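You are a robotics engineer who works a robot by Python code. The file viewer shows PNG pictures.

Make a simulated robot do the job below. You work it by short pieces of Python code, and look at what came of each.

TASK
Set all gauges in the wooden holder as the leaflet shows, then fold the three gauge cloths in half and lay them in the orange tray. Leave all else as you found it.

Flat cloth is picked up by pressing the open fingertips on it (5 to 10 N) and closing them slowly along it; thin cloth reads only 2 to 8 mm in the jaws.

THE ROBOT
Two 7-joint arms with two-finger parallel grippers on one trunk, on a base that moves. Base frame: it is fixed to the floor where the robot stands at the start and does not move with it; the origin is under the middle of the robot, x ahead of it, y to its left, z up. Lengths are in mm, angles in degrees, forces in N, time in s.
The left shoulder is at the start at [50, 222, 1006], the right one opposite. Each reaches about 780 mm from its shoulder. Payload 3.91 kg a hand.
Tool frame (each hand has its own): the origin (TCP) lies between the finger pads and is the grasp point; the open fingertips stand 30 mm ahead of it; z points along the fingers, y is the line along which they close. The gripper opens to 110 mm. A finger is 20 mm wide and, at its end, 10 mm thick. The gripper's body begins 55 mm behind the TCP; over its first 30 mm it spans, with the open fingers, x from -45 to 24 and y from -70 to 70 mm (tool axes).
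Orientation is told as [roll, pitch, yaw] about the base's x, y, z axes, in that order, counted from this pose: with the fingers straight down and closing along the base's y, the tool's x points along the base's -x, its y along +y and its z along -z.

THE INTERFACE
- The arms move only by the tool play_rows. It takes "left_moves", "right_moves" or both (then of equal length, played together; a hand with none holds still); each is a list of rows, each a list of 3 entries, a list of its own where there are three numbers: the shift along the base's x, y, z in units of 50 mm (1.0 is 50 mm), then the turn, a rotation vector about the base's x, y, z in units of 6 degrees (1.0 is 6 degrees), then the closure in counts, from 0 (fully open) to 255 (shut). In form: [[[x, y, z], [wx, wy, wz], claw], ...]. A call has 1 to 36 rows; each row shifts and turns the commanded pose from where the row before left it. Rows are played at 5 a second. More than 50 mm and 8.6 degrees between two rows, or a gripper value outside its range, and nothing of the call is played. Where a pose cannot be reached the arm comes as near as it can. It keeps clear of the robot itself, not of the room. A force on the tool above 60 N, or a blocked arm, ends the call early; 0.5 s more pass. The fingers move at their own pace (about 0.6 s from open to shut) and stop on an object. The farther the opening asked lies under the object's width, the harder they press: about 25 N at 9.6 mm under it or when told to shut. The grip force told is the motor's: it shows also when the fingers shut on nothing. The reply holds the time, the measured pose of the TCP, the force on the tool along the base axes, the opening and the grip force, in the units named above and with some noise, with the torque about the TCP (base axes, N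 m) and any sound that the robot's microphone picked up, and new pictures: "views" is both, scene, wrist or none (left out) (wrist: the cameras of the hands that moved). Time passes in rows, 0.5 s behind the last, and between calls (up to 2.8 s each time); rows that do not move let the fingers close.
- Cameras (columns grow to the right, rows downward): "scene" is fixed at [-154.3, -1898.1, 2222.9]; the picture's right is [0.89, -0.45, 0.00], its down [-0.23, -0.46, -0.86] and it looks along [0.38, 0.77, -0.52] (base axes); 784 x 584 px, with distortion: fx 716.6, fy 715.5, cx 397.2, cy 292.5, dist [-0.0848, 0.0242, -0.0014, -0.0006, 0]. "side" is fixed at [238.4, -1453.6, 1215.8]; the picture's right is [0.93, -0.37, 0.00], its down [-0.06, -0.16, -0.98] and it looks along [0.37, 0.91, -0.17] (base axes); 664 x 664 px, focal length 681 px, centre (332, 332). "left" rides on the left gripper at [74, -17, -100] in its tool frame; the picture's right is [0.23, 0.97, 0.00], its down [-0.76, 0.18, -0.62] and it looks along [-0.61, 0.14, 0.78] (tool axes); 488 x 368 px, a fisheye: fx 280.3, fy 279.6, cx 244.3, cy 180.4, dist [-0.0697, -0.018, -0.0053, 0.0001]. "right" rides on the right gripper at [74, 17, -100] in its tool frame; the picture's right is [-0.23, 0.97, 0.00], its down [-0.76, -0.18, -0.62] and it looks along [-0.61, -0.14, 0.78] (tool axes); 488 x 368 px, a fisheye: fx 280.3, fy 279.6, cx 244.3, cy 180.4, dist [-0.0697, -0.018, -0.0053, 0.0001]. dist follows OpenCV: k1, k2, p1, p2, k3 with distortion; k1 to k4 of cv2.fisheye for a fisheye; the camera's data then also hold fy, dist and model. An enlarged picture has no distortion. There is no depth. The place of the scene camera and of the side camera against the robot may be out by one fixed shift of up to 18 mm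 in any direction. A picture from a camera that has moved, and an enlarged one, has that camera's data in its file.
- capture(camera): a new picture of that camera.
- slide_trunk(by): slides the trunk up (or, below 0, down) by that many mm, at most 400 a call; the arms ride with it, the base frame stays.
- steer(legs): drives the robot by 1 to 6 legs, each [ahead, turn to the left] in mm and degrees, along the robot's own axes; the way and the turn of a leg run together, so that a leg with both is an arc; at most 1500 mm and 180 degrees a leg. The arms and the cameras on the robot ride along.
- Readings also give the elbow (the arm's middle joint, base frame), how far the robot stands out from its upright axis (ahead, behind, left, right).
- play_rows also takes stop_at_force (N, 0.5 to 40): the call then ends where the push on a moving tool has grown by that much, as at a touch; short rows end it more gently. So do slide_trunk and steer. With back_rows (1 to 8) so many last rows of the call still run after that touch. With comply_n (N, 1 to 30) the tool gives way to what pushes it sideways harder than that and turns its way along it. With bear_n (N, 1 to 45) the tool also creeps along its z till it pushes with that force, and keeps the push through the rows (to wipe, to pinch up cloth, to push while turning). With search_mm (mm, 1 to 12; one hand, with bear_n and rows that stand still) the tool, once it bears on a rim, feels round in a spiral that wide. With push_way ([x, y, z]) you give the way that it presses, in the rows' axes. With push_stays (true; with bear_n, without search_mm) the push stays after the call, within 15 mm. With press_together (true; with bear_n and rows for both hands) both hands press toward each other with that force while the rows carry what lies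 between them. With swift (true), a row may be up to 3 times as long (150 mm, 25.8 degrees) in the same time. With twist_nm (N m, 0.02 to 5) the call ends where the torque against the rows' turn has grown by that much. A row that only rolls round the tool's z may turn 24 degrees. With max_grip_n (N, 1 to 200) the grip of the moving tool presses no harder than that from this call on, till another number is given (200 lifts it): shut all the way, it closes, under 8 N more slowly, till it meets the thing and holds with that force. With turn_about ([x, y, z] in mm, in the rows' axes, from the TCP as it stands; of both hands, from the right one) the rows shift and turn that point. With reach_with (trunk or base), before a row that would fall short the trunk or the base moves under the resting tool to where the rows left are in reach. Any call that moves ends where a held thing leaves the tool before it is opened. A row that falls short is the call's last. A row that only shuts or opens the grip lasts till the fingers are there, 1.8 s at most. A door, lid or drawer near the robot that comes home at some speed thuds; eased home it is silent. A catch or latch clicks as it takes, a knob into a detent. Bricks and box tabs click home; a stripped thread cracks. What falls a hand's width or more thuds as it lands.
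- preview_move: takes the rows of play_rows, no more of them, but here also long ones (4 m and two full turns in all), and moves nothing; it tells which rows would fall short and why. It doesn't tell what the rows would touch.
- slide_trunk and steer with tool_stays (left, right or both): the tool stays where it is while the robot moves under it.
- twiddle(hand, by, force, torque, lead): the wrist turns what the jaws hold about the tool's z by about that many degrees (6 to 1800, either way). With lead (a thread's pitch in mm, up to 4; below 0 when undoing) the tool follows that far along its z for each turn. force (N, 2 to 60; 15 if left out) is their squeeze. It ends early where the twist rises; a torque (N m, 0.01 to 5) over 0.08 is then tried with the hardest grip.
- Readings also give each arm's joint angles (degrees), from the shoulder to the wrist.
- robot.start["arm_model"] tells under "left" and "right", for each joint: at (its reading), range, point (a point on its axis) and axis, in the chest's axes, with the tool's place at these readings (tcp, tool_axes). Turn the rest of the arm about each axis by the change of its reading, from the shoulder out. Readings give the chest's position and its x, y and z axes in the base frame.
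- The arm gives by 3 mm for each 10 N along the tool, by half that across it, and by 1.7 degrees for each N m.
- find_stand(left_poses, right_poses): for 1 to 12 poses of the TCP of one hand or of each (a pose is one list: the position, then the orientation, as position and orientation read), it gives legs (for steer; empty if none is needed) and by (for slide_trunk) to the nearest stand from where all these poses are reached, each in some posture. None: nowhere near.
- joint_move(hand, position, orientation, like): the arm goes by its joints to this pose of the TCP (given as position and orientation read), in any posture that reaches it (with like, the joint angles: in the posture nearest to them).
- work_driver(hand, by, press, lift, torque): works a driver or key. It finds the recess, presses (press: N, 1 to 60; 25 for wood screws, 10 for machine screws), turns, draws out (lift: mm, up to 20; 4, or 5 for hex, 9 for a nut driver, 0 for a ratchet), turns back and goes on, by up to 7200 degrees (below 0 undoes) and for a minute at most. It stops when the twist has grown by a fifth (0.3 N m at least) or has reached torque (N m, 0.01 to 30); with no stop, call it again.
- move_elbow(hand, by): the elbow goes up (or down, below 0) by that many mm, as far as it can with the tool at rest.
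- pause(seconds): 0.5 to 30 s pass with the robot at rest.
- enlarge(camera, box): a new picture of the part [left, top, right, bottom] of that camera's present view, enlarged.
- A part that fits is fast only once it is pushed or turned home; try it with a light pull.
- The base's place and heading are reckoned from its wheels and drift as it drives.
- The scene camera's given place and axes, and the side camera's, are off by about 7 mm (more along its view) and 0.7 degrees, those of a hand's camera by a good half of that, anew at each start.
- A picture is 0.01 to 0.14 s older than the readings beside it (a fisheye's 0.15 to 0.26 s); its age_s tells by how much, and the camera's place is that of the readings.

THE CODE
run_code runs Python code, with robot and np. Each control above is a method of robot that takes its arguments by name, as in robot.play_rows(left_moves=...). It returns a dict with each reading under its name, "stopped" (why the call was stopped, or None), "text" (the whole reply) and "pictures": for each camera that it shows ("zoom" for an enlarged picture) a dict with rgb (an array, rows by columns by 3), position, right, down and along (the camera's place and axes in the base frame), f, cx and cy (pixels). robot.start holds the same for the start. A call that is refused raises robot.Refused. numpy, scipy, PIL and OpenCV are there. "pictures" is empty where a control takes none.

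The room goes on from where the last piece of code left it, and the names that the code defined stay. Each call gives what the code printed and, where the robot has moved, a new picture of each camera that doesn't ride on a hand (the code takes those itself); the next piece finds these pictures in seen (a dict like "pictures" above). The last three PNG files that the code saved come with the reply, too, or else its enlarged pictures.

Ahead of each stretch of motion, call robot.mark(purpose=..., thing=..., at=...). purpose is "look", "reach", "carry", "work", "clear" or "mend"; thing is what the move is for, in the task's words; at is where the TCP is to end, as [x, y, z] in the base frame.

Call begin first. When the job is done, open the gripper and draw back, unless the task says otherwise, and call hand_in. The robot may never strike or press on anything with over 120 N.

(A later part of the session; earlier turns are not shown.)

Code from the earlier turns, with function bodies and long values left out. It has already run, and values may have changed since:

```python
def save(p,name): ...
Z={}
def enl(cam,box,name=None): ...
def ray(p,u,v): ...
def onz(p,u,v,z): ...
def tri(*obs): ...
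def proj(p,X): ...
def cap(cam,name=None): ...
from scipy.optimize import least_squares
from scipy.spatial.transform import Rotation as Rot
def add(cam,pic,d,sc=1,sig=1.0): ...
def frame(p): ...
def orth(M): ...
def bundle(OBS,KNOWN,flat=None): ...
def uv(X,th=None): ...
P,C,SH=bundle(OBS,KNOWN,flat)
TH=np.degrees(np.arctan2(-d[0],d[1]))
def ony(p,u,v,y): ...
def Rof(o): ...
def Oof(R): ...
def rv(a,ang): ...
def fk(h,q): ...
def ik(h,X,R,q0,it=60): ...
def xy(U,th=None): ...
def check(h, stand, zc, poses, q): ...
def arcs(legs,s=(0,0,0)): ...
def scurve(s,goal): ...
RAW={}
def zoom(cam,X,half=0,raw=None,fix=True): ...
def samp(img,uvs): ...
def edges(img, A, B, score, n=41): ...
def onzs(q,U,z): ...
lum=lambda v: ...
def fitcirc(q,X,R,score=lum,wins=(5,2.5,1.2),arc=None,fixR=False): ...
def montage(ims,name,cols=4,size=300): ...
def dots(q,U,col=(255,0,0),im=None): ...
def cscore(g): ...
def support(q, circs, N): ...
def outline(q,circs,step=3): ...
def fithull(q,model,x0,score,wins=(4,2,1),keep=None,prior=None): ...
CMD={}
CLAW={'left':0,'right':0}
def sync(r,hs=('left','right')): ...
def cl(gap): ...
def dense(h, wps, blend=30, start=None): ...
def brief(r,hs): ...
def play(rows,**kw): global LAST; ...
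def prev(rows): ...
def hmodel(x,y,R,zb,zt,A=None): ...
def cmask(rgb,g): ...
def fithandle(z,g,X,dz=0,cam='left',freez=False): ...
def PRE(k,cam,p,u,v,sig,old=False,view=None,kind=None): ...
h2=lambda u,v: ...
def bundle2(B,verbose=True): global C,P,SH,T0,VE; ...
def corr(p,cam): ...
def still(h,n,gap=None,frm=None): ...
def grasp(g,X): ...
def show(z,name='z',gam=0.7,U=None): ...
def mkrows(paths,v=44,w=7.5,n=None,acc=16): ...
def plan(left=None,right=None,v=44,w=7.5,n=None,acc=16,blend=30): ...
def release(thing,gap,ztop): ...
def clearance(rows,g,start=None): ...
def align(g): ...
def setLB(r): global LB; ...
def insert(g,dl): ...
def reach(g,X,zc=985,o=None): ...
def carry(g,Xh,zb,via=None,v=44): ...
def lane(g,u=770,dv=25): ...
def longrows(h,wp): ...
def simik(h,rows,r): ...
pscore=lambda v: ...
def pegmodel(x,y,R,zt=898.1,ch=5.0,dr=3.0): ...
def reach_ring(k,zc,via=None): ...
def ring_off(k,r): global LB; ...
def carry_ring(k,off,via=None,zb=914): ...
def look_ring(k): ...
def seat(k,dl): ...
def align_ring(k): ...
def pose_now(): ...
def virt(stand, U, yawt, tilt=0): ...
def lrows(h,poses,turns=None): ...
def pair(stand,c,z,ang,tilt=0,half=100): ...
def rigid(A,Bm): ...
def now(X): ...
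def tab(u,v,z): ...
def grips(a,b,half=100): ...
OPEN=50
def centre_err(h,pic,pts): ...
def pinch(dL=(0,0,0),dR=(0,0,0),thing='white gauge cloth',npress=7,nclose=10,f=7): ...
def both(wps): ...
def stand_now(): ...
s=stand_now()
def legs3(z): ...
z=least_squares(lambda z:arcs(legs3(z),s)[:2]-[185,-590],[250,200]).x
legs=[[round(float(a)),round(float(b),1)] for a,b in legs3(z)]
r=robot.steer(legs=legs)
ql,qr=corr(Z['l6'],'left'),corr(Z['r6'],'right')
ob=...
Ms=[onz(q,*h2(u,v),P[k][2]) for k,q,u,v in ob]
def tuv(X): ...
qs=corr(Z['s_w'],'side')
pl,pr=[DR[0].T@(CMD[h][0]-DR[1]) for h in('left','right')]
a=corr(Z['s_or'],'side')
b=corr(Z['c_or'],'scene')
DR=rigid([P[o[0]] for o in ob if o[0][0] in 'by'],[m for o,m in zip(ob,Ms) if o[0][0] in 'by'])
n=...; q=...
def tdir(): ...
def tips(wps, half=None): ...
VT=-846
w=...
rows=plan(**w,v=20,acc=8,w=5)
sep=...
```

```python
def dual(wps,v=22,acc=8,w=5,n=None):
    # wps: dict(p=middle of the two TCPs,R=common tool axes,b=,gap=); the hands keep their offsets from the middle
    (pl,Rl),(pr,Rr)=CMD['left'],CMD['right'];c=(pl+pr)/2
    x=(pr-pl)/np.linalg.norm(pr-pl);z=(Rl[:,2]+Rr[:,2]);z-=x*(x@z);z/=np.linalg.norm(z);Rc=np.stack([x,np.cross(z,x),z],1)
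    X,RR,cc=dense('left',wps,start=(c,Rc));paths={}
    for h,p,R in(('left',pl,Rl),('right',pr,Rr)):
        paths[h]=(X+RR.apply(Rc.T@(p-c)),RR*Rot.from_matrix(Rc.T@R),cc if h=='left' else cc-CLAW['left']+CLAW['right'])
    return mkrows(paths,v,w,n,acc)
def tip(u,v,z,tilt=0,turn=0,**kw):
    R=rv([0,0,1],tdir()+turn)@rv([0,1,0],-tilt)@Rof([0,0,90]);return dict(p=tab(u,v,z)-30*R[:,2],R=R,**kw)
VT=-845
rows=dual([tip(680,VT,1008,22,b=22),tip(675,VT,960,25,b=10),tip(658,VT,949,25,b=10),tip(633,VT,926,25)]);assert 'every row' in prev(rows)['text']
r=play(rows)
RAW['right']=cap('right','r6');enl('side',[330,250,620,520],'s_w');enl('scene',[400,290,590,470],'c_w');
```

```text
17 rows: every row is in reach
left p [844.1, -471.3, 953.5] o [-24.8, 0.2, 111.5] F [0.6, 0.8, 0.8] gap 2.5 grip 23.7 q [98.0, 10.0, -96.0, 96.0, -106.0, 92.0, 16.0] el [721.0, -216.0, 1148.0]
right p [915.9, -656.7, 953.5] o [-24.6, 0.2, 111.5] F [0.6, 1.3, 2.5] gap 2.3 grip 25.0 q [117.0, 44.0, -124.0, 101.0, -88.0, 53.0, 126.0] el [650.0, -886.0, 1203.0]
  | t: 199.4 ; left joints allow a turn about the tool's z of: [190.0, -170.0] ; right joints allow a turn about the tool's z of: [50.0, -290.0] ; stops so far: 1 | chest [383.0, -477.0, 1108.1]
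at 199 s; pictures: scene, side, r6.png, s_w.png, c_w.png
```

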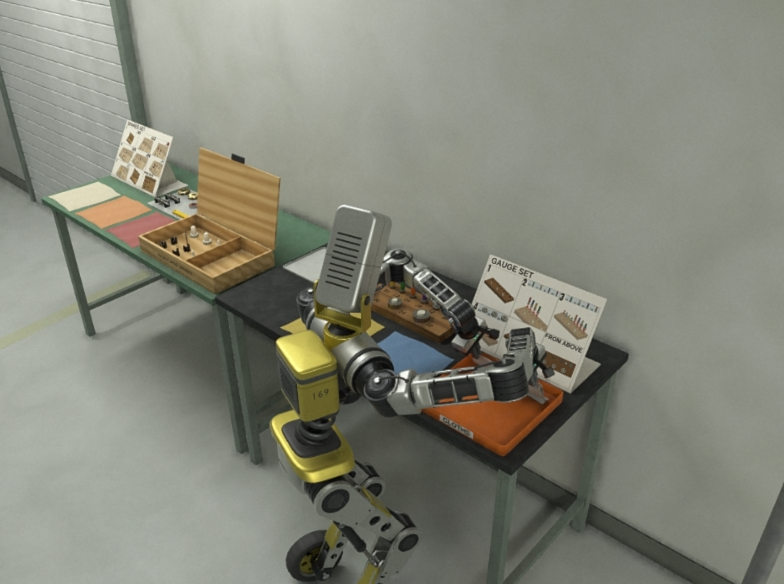

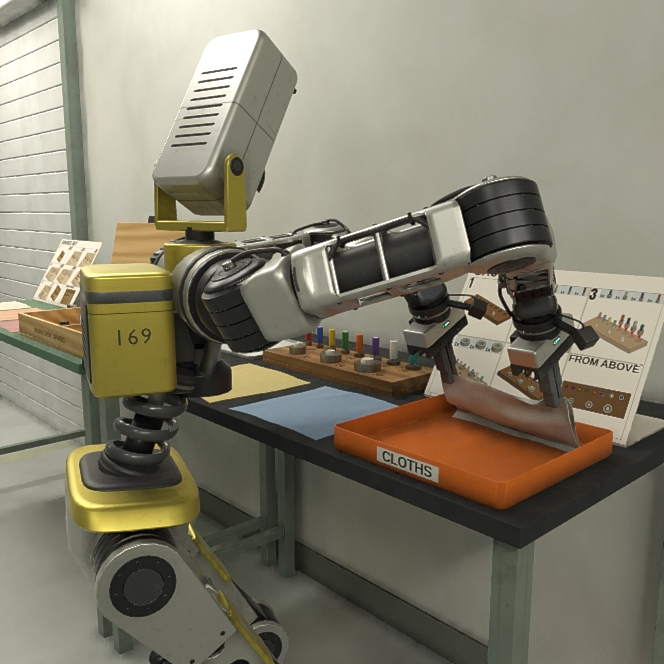

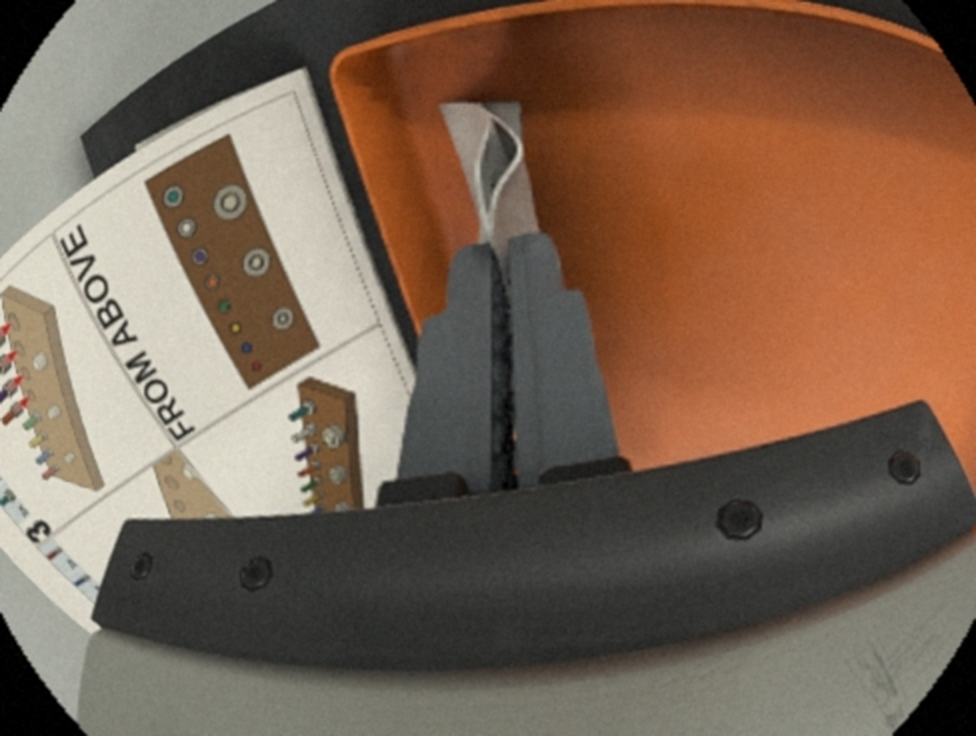

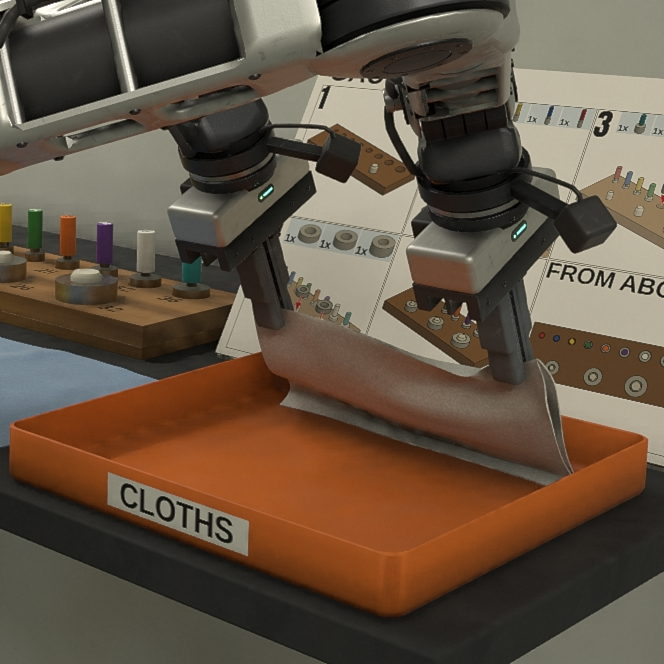

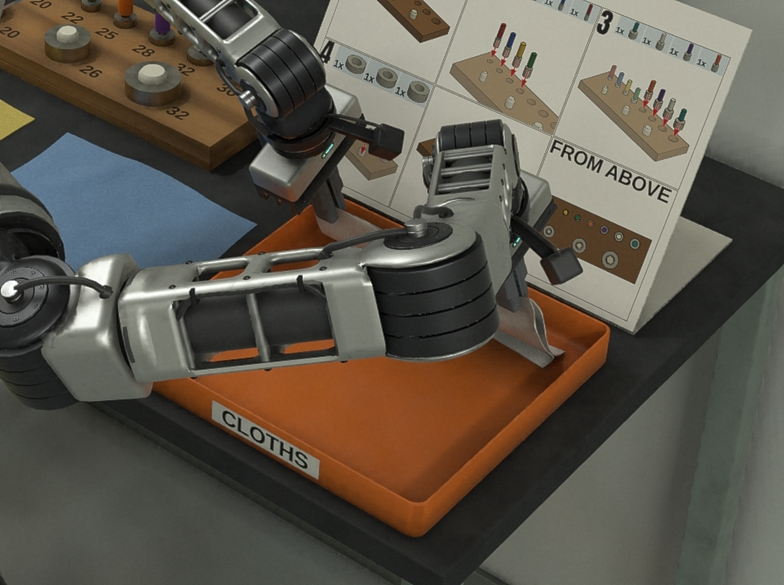

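```python
qr=corr(Z['r6'],'right');qs=corr(Z['s_w'],'side');qc=corr(Z['c_w'],'scene')
print('near corner',tuv(onz(qr,*h2(520,103),844.5)),'far corner',tuv(onz(qr,*h2(441,103),844.5)),'hinge',tuv(onz(qr,*h2(485,104),846)))
for n,u,v in [('near L',281,405),('near M',400,441),('near R',545,484)]: print(n,uv(onz(qs,u,v,844.5)))
print('scene',uv(onz(qc,545,367,844.5)),uv(onz(qc,565,353,844.5)))
RAW['left']=cap('left','l6');show(enl('right',[190,30,300,140]),'z')
```

```text
near corner [ 659.13 -968.15  844.5 ] far corner [ 692.35 -972.25  844.5 ] hinge [ 672.65 -969.61  846.  ]
near L [ 674.89 -722.2   844.5 ]
near M [ 668.12 -837.76  844.5 ]
near R [ 662.65 -957.41  844.5 ]
scene [ 663.91 -970.52  844.5 ] [ 692.97 -973.76  844.5 ]
at 199 s; pictures: l6.png, z.png
```

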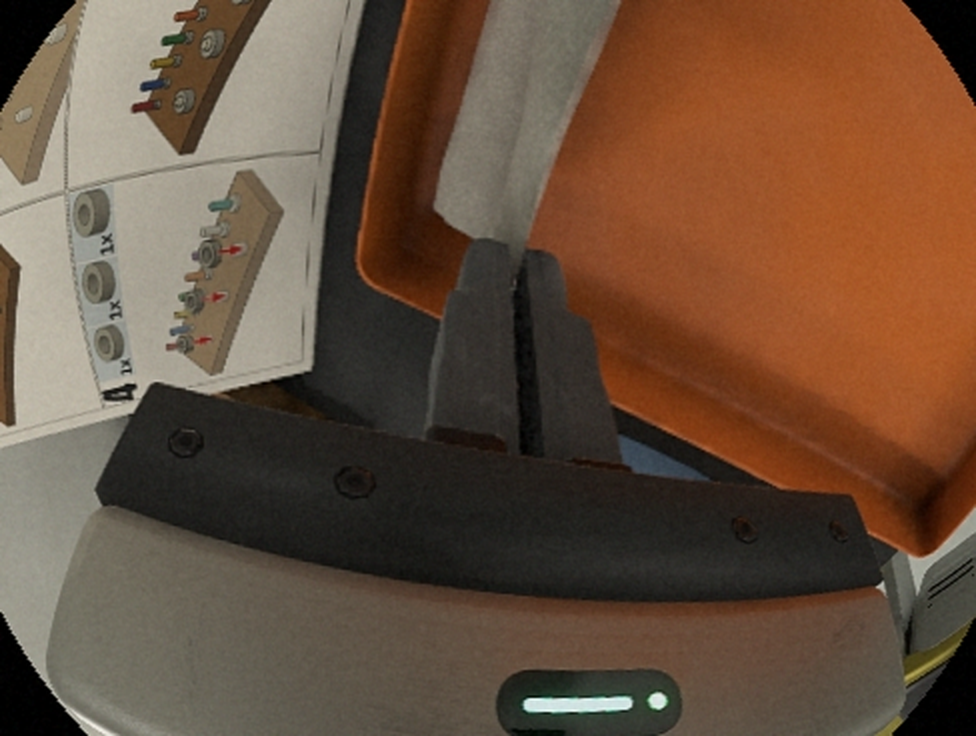

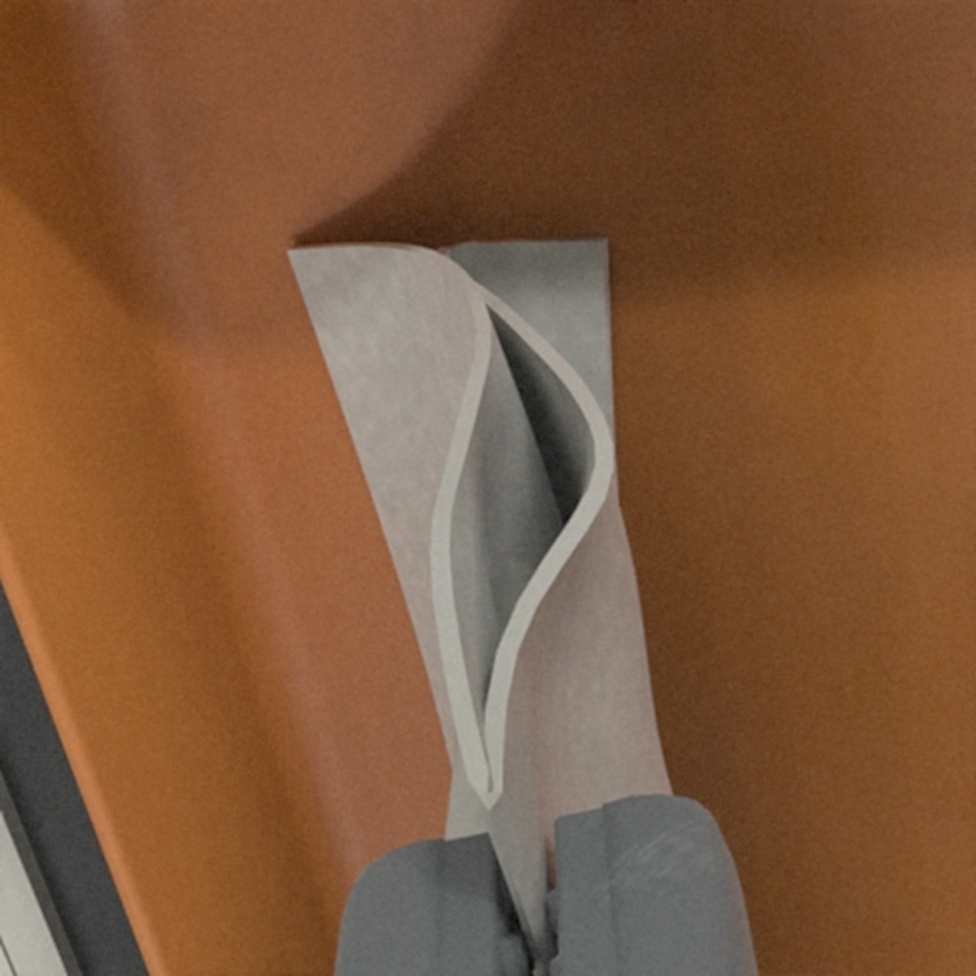

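```python
robot.mark(purpose='mend',thing='white gauge cloth (folded)',at=[float(x) for x in tips([dict(t=(585,VT,930),tilt=25)])['left'][0]['p']])
rows=dual([tip(606,VT,953,25,b=14),tip(583,VT,932,25)],v=14);assert 'every row' in prev(rows)['text']
r=play(rows)
RAW['right']=cap('right','r6');enl('side',[330,250,620,520],'s_w');show(enl('right',[170,20,320,170]),'z')
```

```text
6 rows: every row is in reach
left p [797.1, -489.3, 959.5] o [-25.1, -0.1, 111.5] F [-0.1, 0.0, -0.6] gap 2.5 grip 24.0 q [99.0, 7.0, -94.0, 103.0, -104.0, 96.0, 25.0] el [721.0, -231.0, 1155.0]
right p [869.2, -675.1, 959.7] o [-24.7, 0.2, 111.6] F [0.1, 1.9, 1.9] gap 2.3 grip 24.7 q [122.0, 52.0, -125.0, 113.0, -92.0, 55.0, 129.0] el [616.0, -919.0, 1201.0]
  | t: 201.1 ; left joints allow a turn about the tool's z of: [200.0, -150.0] ; right joints allow a turn about the tool's z of: [40.0, -300.0] ; stops so far: 1 | chest [383.0, -477.0, 1108.1]
at 201 s; pictures: scene, side, r6.png, s_w.png, z.png
```

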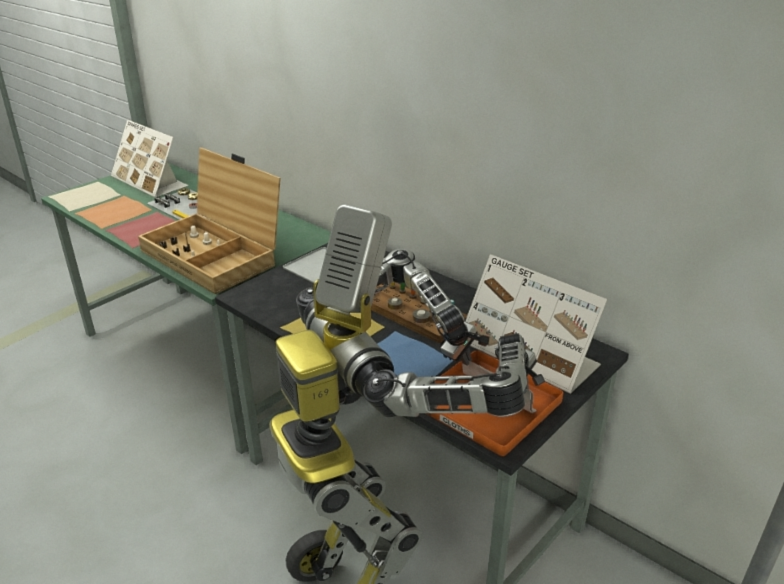

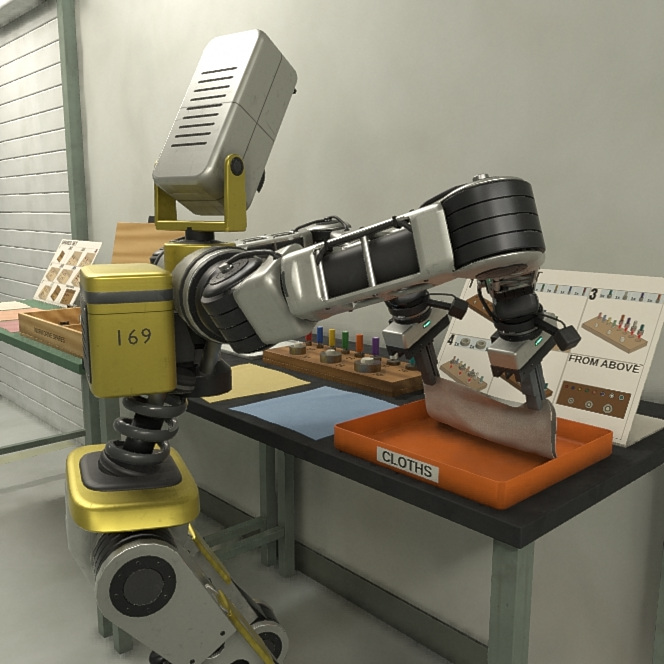

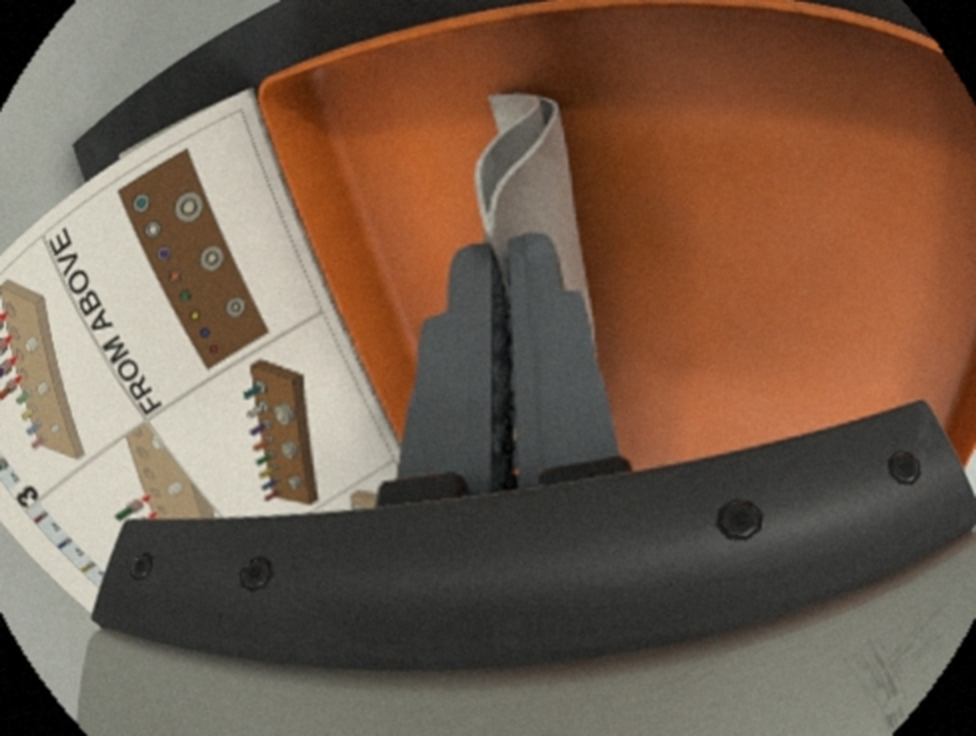

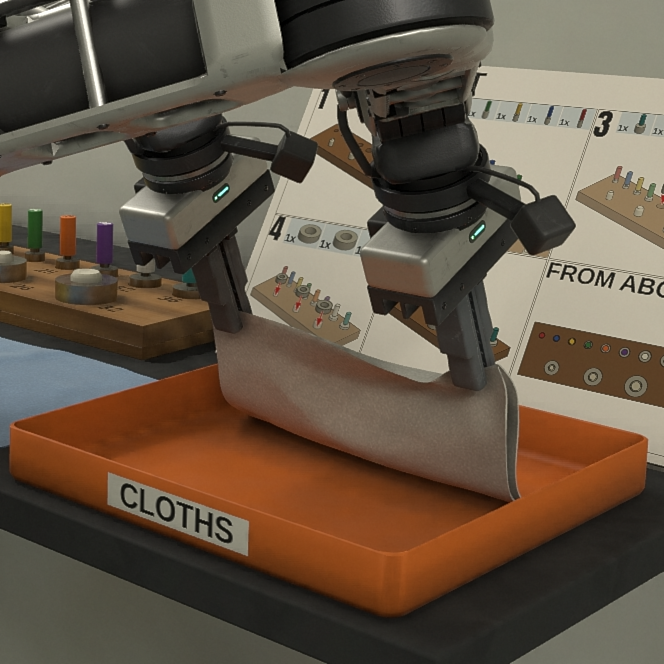

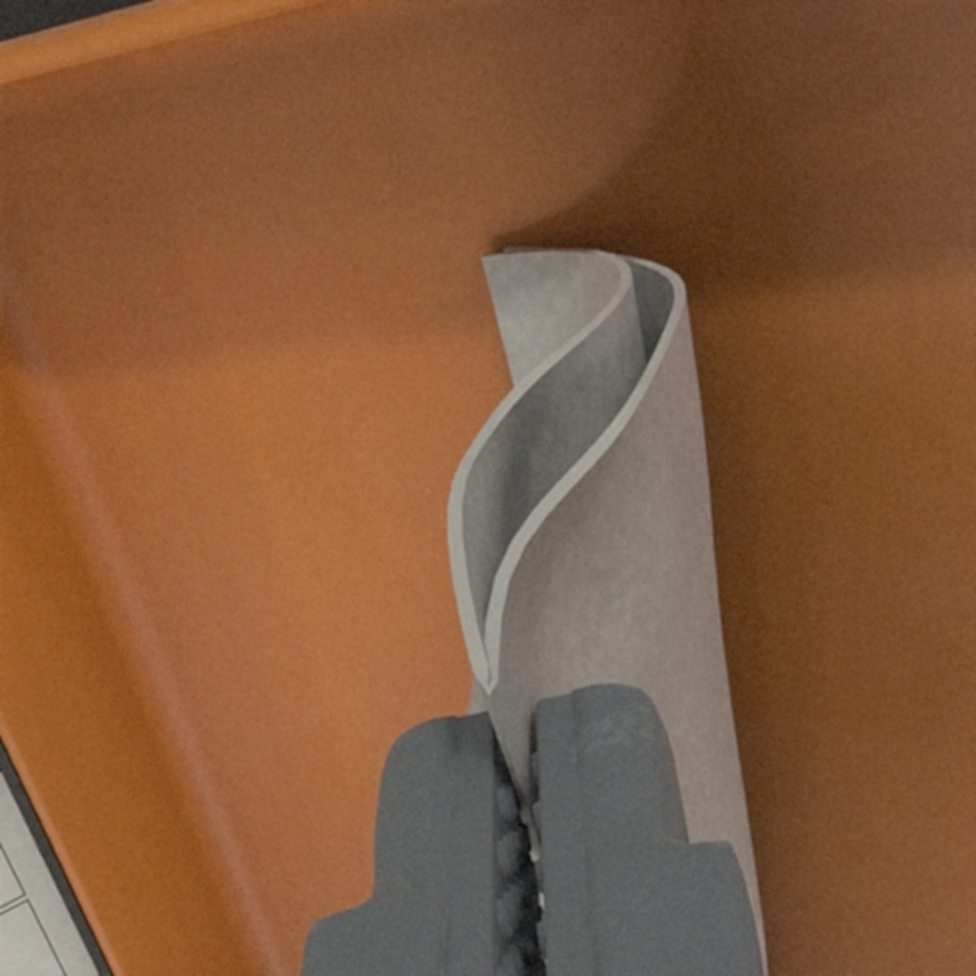

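```python
qr=corr(Z['r6'],'right');ue=tuv(onz(qr,*h2(490,97),846));print(ue)
uf=ue[0]-113
robot.mark(purpose='carry',thing='white gauge cloth (folded)',at=[float(x) for x in tips([dict(t=(uf,VT,855),tilt=25)])['left'][0]['p']])
rows=dual([tip(uf+18,VT,872,25,b=20),tip(uf,VT,855,25)],v=14);assert 'every row' in prev(rows)['text']
r=play(rows)
RAW['right']=cap('right','r6');enl('side',[330,280,620,520],'s_w');show(enl('right',[130,10,330,190]),'z')
```

```text
[ 623.31 -971.24  846.  ]
9 rows: every row is in reach
left p [729.2, -514.9, 882.7] o [-25.1, -0.1, 111.5] F [0.7, 0.4, 0.9] gap 2.5 grip 24.4 q [92.0, -1.0, -102.0, 109.0, -111.0, 95.0, 41.0] el [725.0, -271.0, 1113.0]
right p [801.2, -701.2, 882.9] o [-24.7, 0.2, 111.6] F [1.6, 2.0, 1.9] gap 2.3 grip 24.6 q [109.0, 66.0, -123.0, 128.0, -113.0, 55.0, 138.0] el [576.0, -961.0, 1141.0]
  | t: 203.7 ; left joints allow a turn about the tool's z of: [210.0, -140.0] ; right joints allow a turn about the tool's z of: [30.0, -310.0] ; stops so far: 1 | chest [383.0, -477.1, 1108.3]
at 204 s; pictures: scene, side, r6.png, s_w.png, z.png
```

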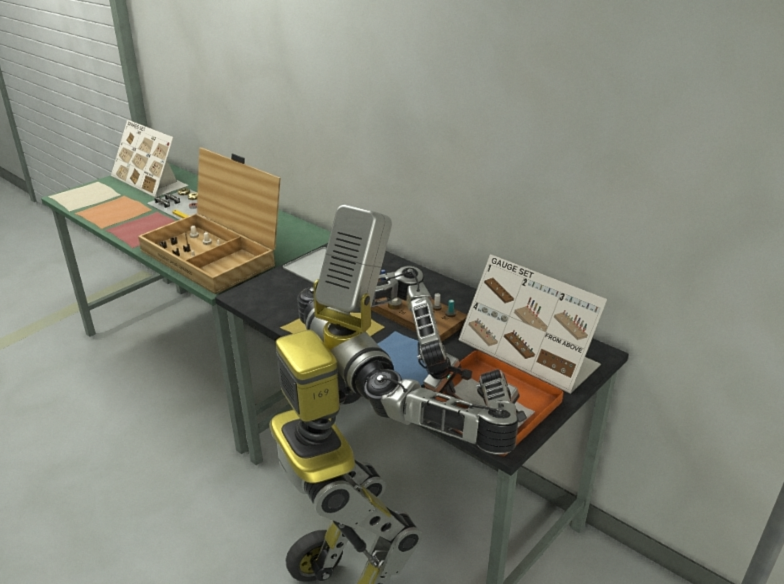

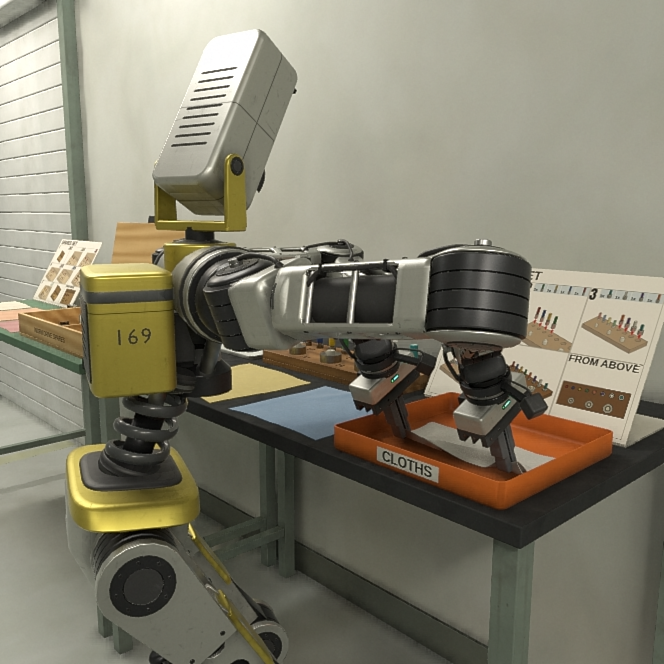

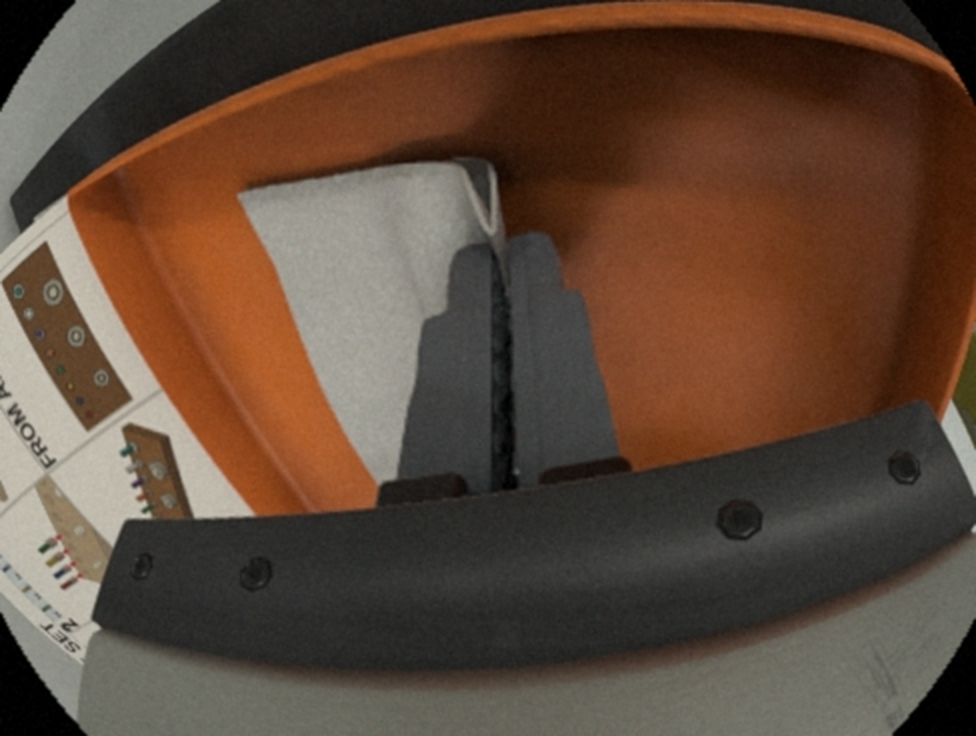

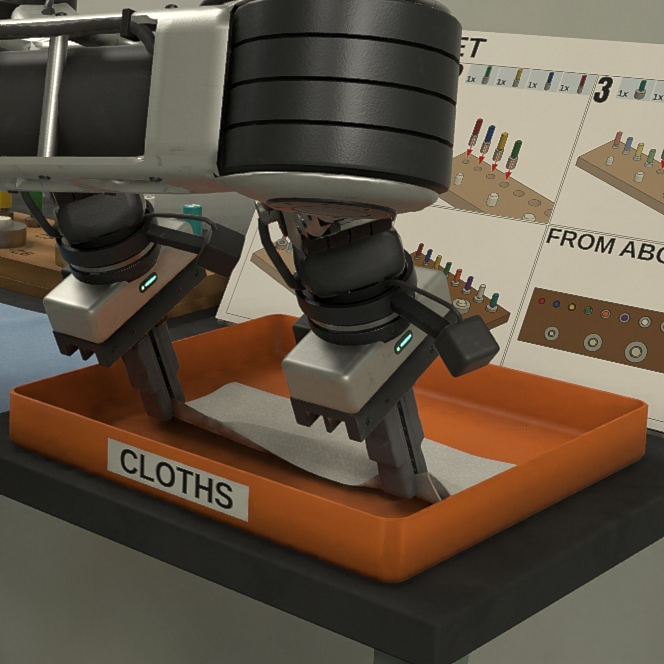

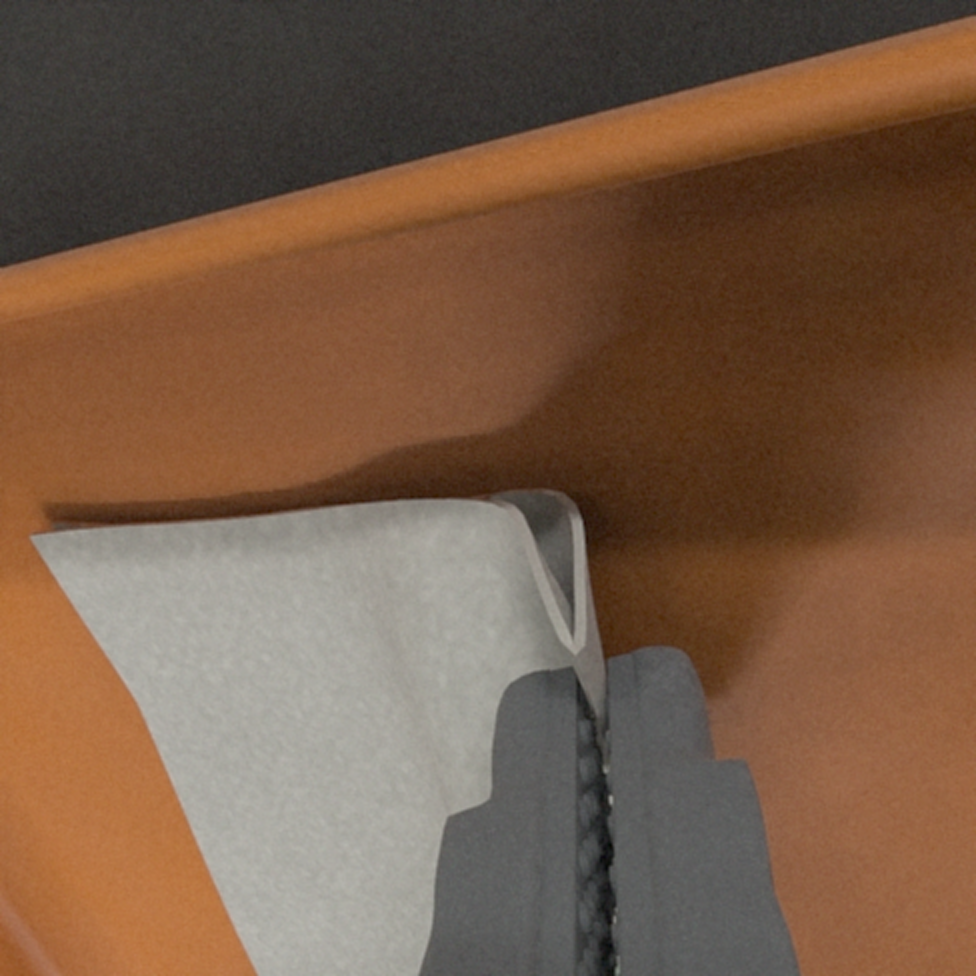

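```python
def cloth_grips(c,along_u=True):
    k=lambda n:now(P[c+n])
    return grips((k('FL')+k('FR'))/2,(k('BL')+k('BR'))/2) if along_u else grips((k('FL')+k('BL'))/2,(k('FR')+k('BR'))/2)
def ahead_of_turn(X,yaw,turn):
    ch,hd=pose_now();c=ch*[1,1,0];return c+rv([0,0,1],-turn)@(np.array(X)-c),yaw-turn
def let_go(thing,uf,z0,endwp):
    e=endwp['p'];robot.mark(purpose='clear',thing=thing,at=[float(x) for x in e-100*endwp['R'][:,0]])
    r1=dual([tip(uf-1.5,VT,z0+3,25)],n=2)
    for h in r1:
        for row in r1[h]: row[2]=cl(20)
    keep=dict(CMD),dict(CLAW)
    for h in r1: CMD[h]=(CMD[h][0]+sum(np.array(a)*50 for a,b,c in r1[h]),CMD[h][1]);CLAW[h]=cl(20)
    r2=dual([tip(uf-20,VT,z0+30,25,b=15,gap=20),tip(uf-22,VT,z0+70,18,b=40,gap=20),endwp],v=40,acc=14,w=7)
    CMD.update(keep[0]);CLAW.update(keep[1])
    return {h:r1[h]+r2[h] for h in r1}
TURN=46-stand_now()[2]
gl,gr,yw=cloth_grips('y');c,y2=ahead_of_turn((gl+gr)/2,yw,TURN);c[2]=1000;print(TURN,tuv(c),y2)
rows=let_go('white gauge cloth (folded)',uf,855,dict(p=c,R=Rof([0,0,y2]),gap=OPEN));assert 'every row' in prev(rows)['text']
r=play(rows)
RAW['right']=cap('right','r6');enl('side',[330,280,620,520],'s_w');enl('scene',[400,320,590,470],'c_w');
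```

```text
65.75595455982501 [ 668.04 -748.47 1000.  ] 131.6992294699508
15 rows: every row is in reach
left p [823.1, -381.8, 1000.3] o [-0.1, 0.0, 132.1] F [-0.2, 0.6, -0.5] gap 48.8 grip 0.2 q [95.0, 27.0, -81.0, 95.0, -85.0, 101.0, 20.0] el [697.0, -129.0, 1133.0]
right p [955.3, -530.8, 1000.5] o [0.1, -0.1, 132.2] F [-0.6, -0.6, 0.6] gap 50.4 grip 0.1 q [106.0, 7.0, -107.0, 49.0, -68.0, 90.0, 89.0] el [727.0, -706.0, 1184.0]
  | t: 207.3 ; left joints allow a turn about the tool's z of: [190.0, -150.0] ; right joints allow a turn about the tool's z of: [90.0, -260.0] ; stops so far: 1 | chest [383.0, -477.0, 1107.6]
at 207 s; pictures: scene, side, r6.png, s_w.png, c_w.png
```

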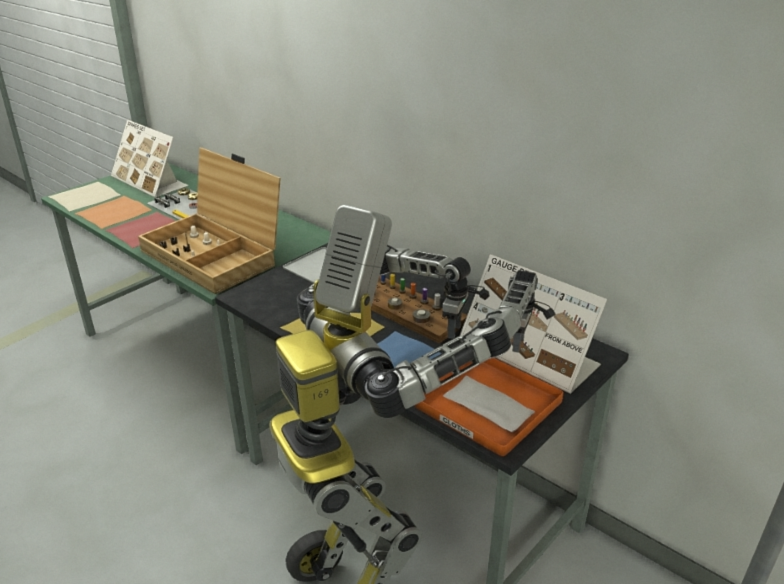

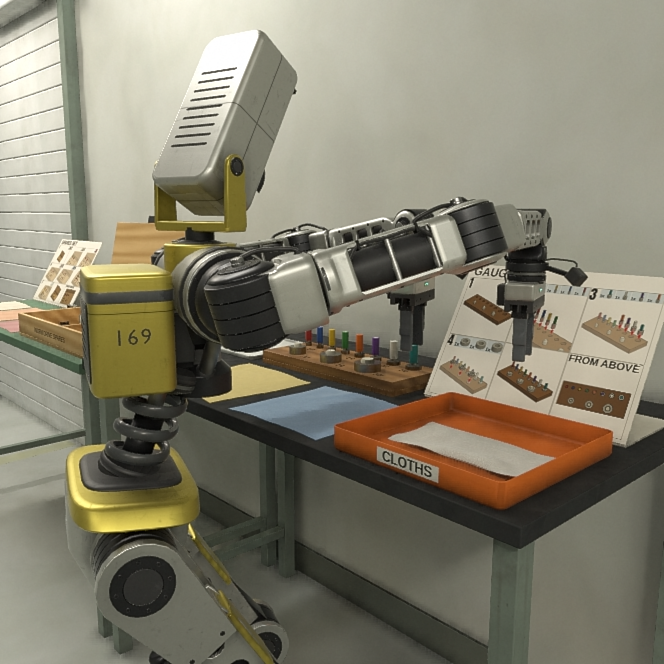

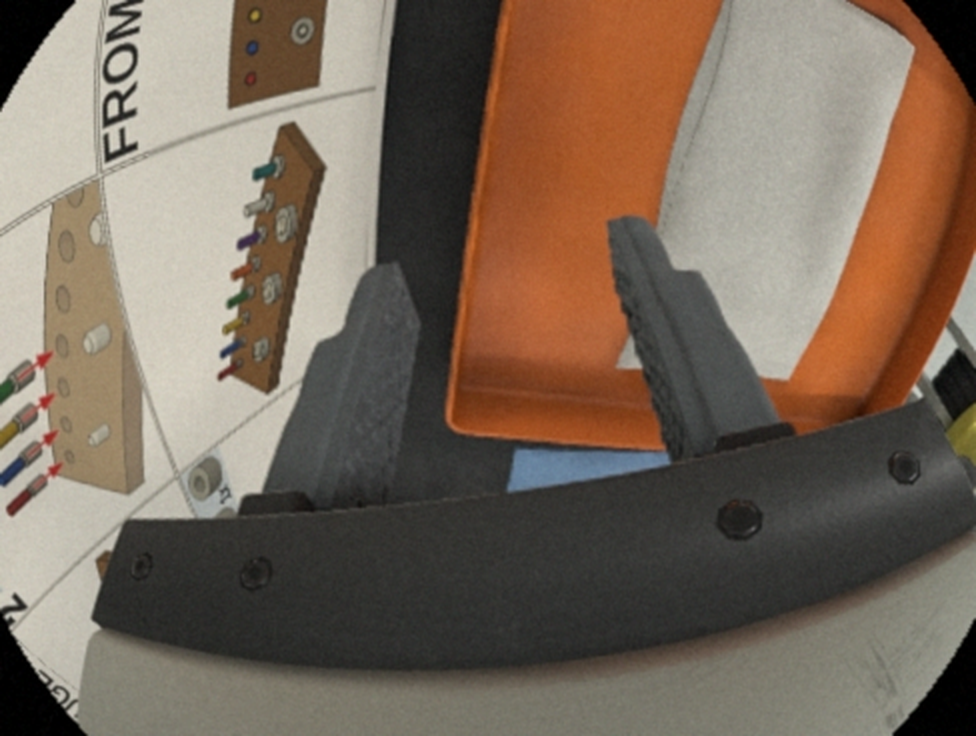

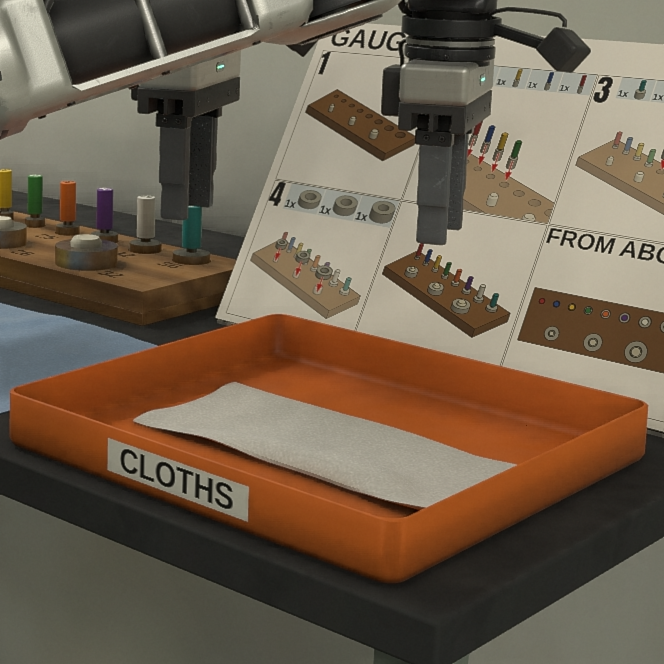

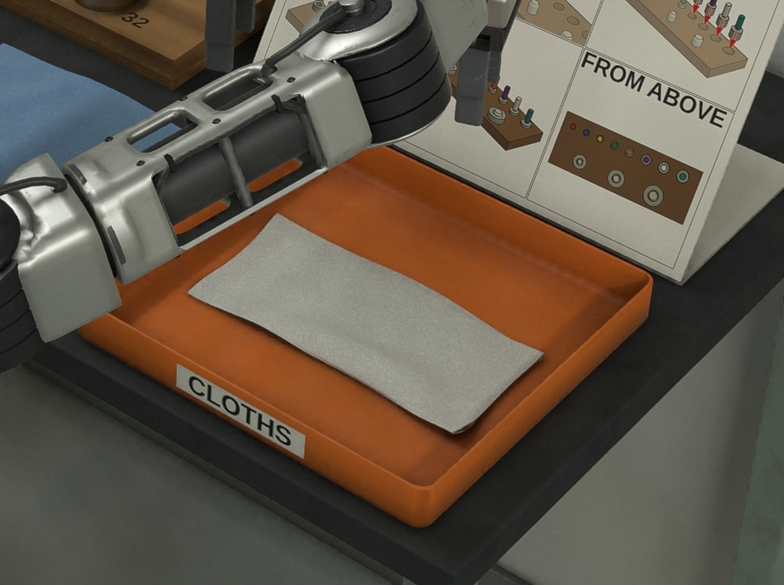

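```python
qc=corr(Z['c_w'],'scene')
print([uv(onz(qc,u,v,847)).round(0).tolist() for u,v in[(188,292),(454,433),(543,354),(277,213)]])
show(enl('right',[300,0,470,170]),'z')
robot.mark(purpose='reach',thing='yellow gauge cloth',at=[float(gl[0]),float(gl[1]),871])
r=robot.steer(legs=[[0,round(TURN,1)]]);LAST=r;sync(r);brief(r,['left','right']);print(stand_now())
RAW['left']=cap('left','l6');RAW['right']=cap('right','r6');
```

```text
[[496.0, -728.0, 847.0], [500.0, -971.0, 847.0], [616.0, -972.0, 847.0], [620.0, -720.0, 847.0]]
left p [478.8, -36.9, 1000.3] o [-0.1, 0.0, -162.4] F [-0.6, 0.6, -0.6] gap 48.8 grip 0.0 q [95.0, 27.0, -81.0, 95.0, -85.0, 101.0, 20.0] el [196.0, -47.0, 1133.0]
right p [670.5, 21.3, 1000.6] o [0.0, 0.0, -162.5] F [-0.3, 0.5, 1.0] gap 50.4 grip 0.1 q [106.0, 7.0, -107.0, 49.0, -68.0, 90.0, 89.0] el [734.0, -260.0, 1184.0]
  | t: 210.6 ; stops so far: 1 | chest [382.3, -477.1, 1107.6]
[ 188.13 -584.23   45.7 ]
at 211 s; pictures: scene, side, z.png, l6.png, r6.png
```

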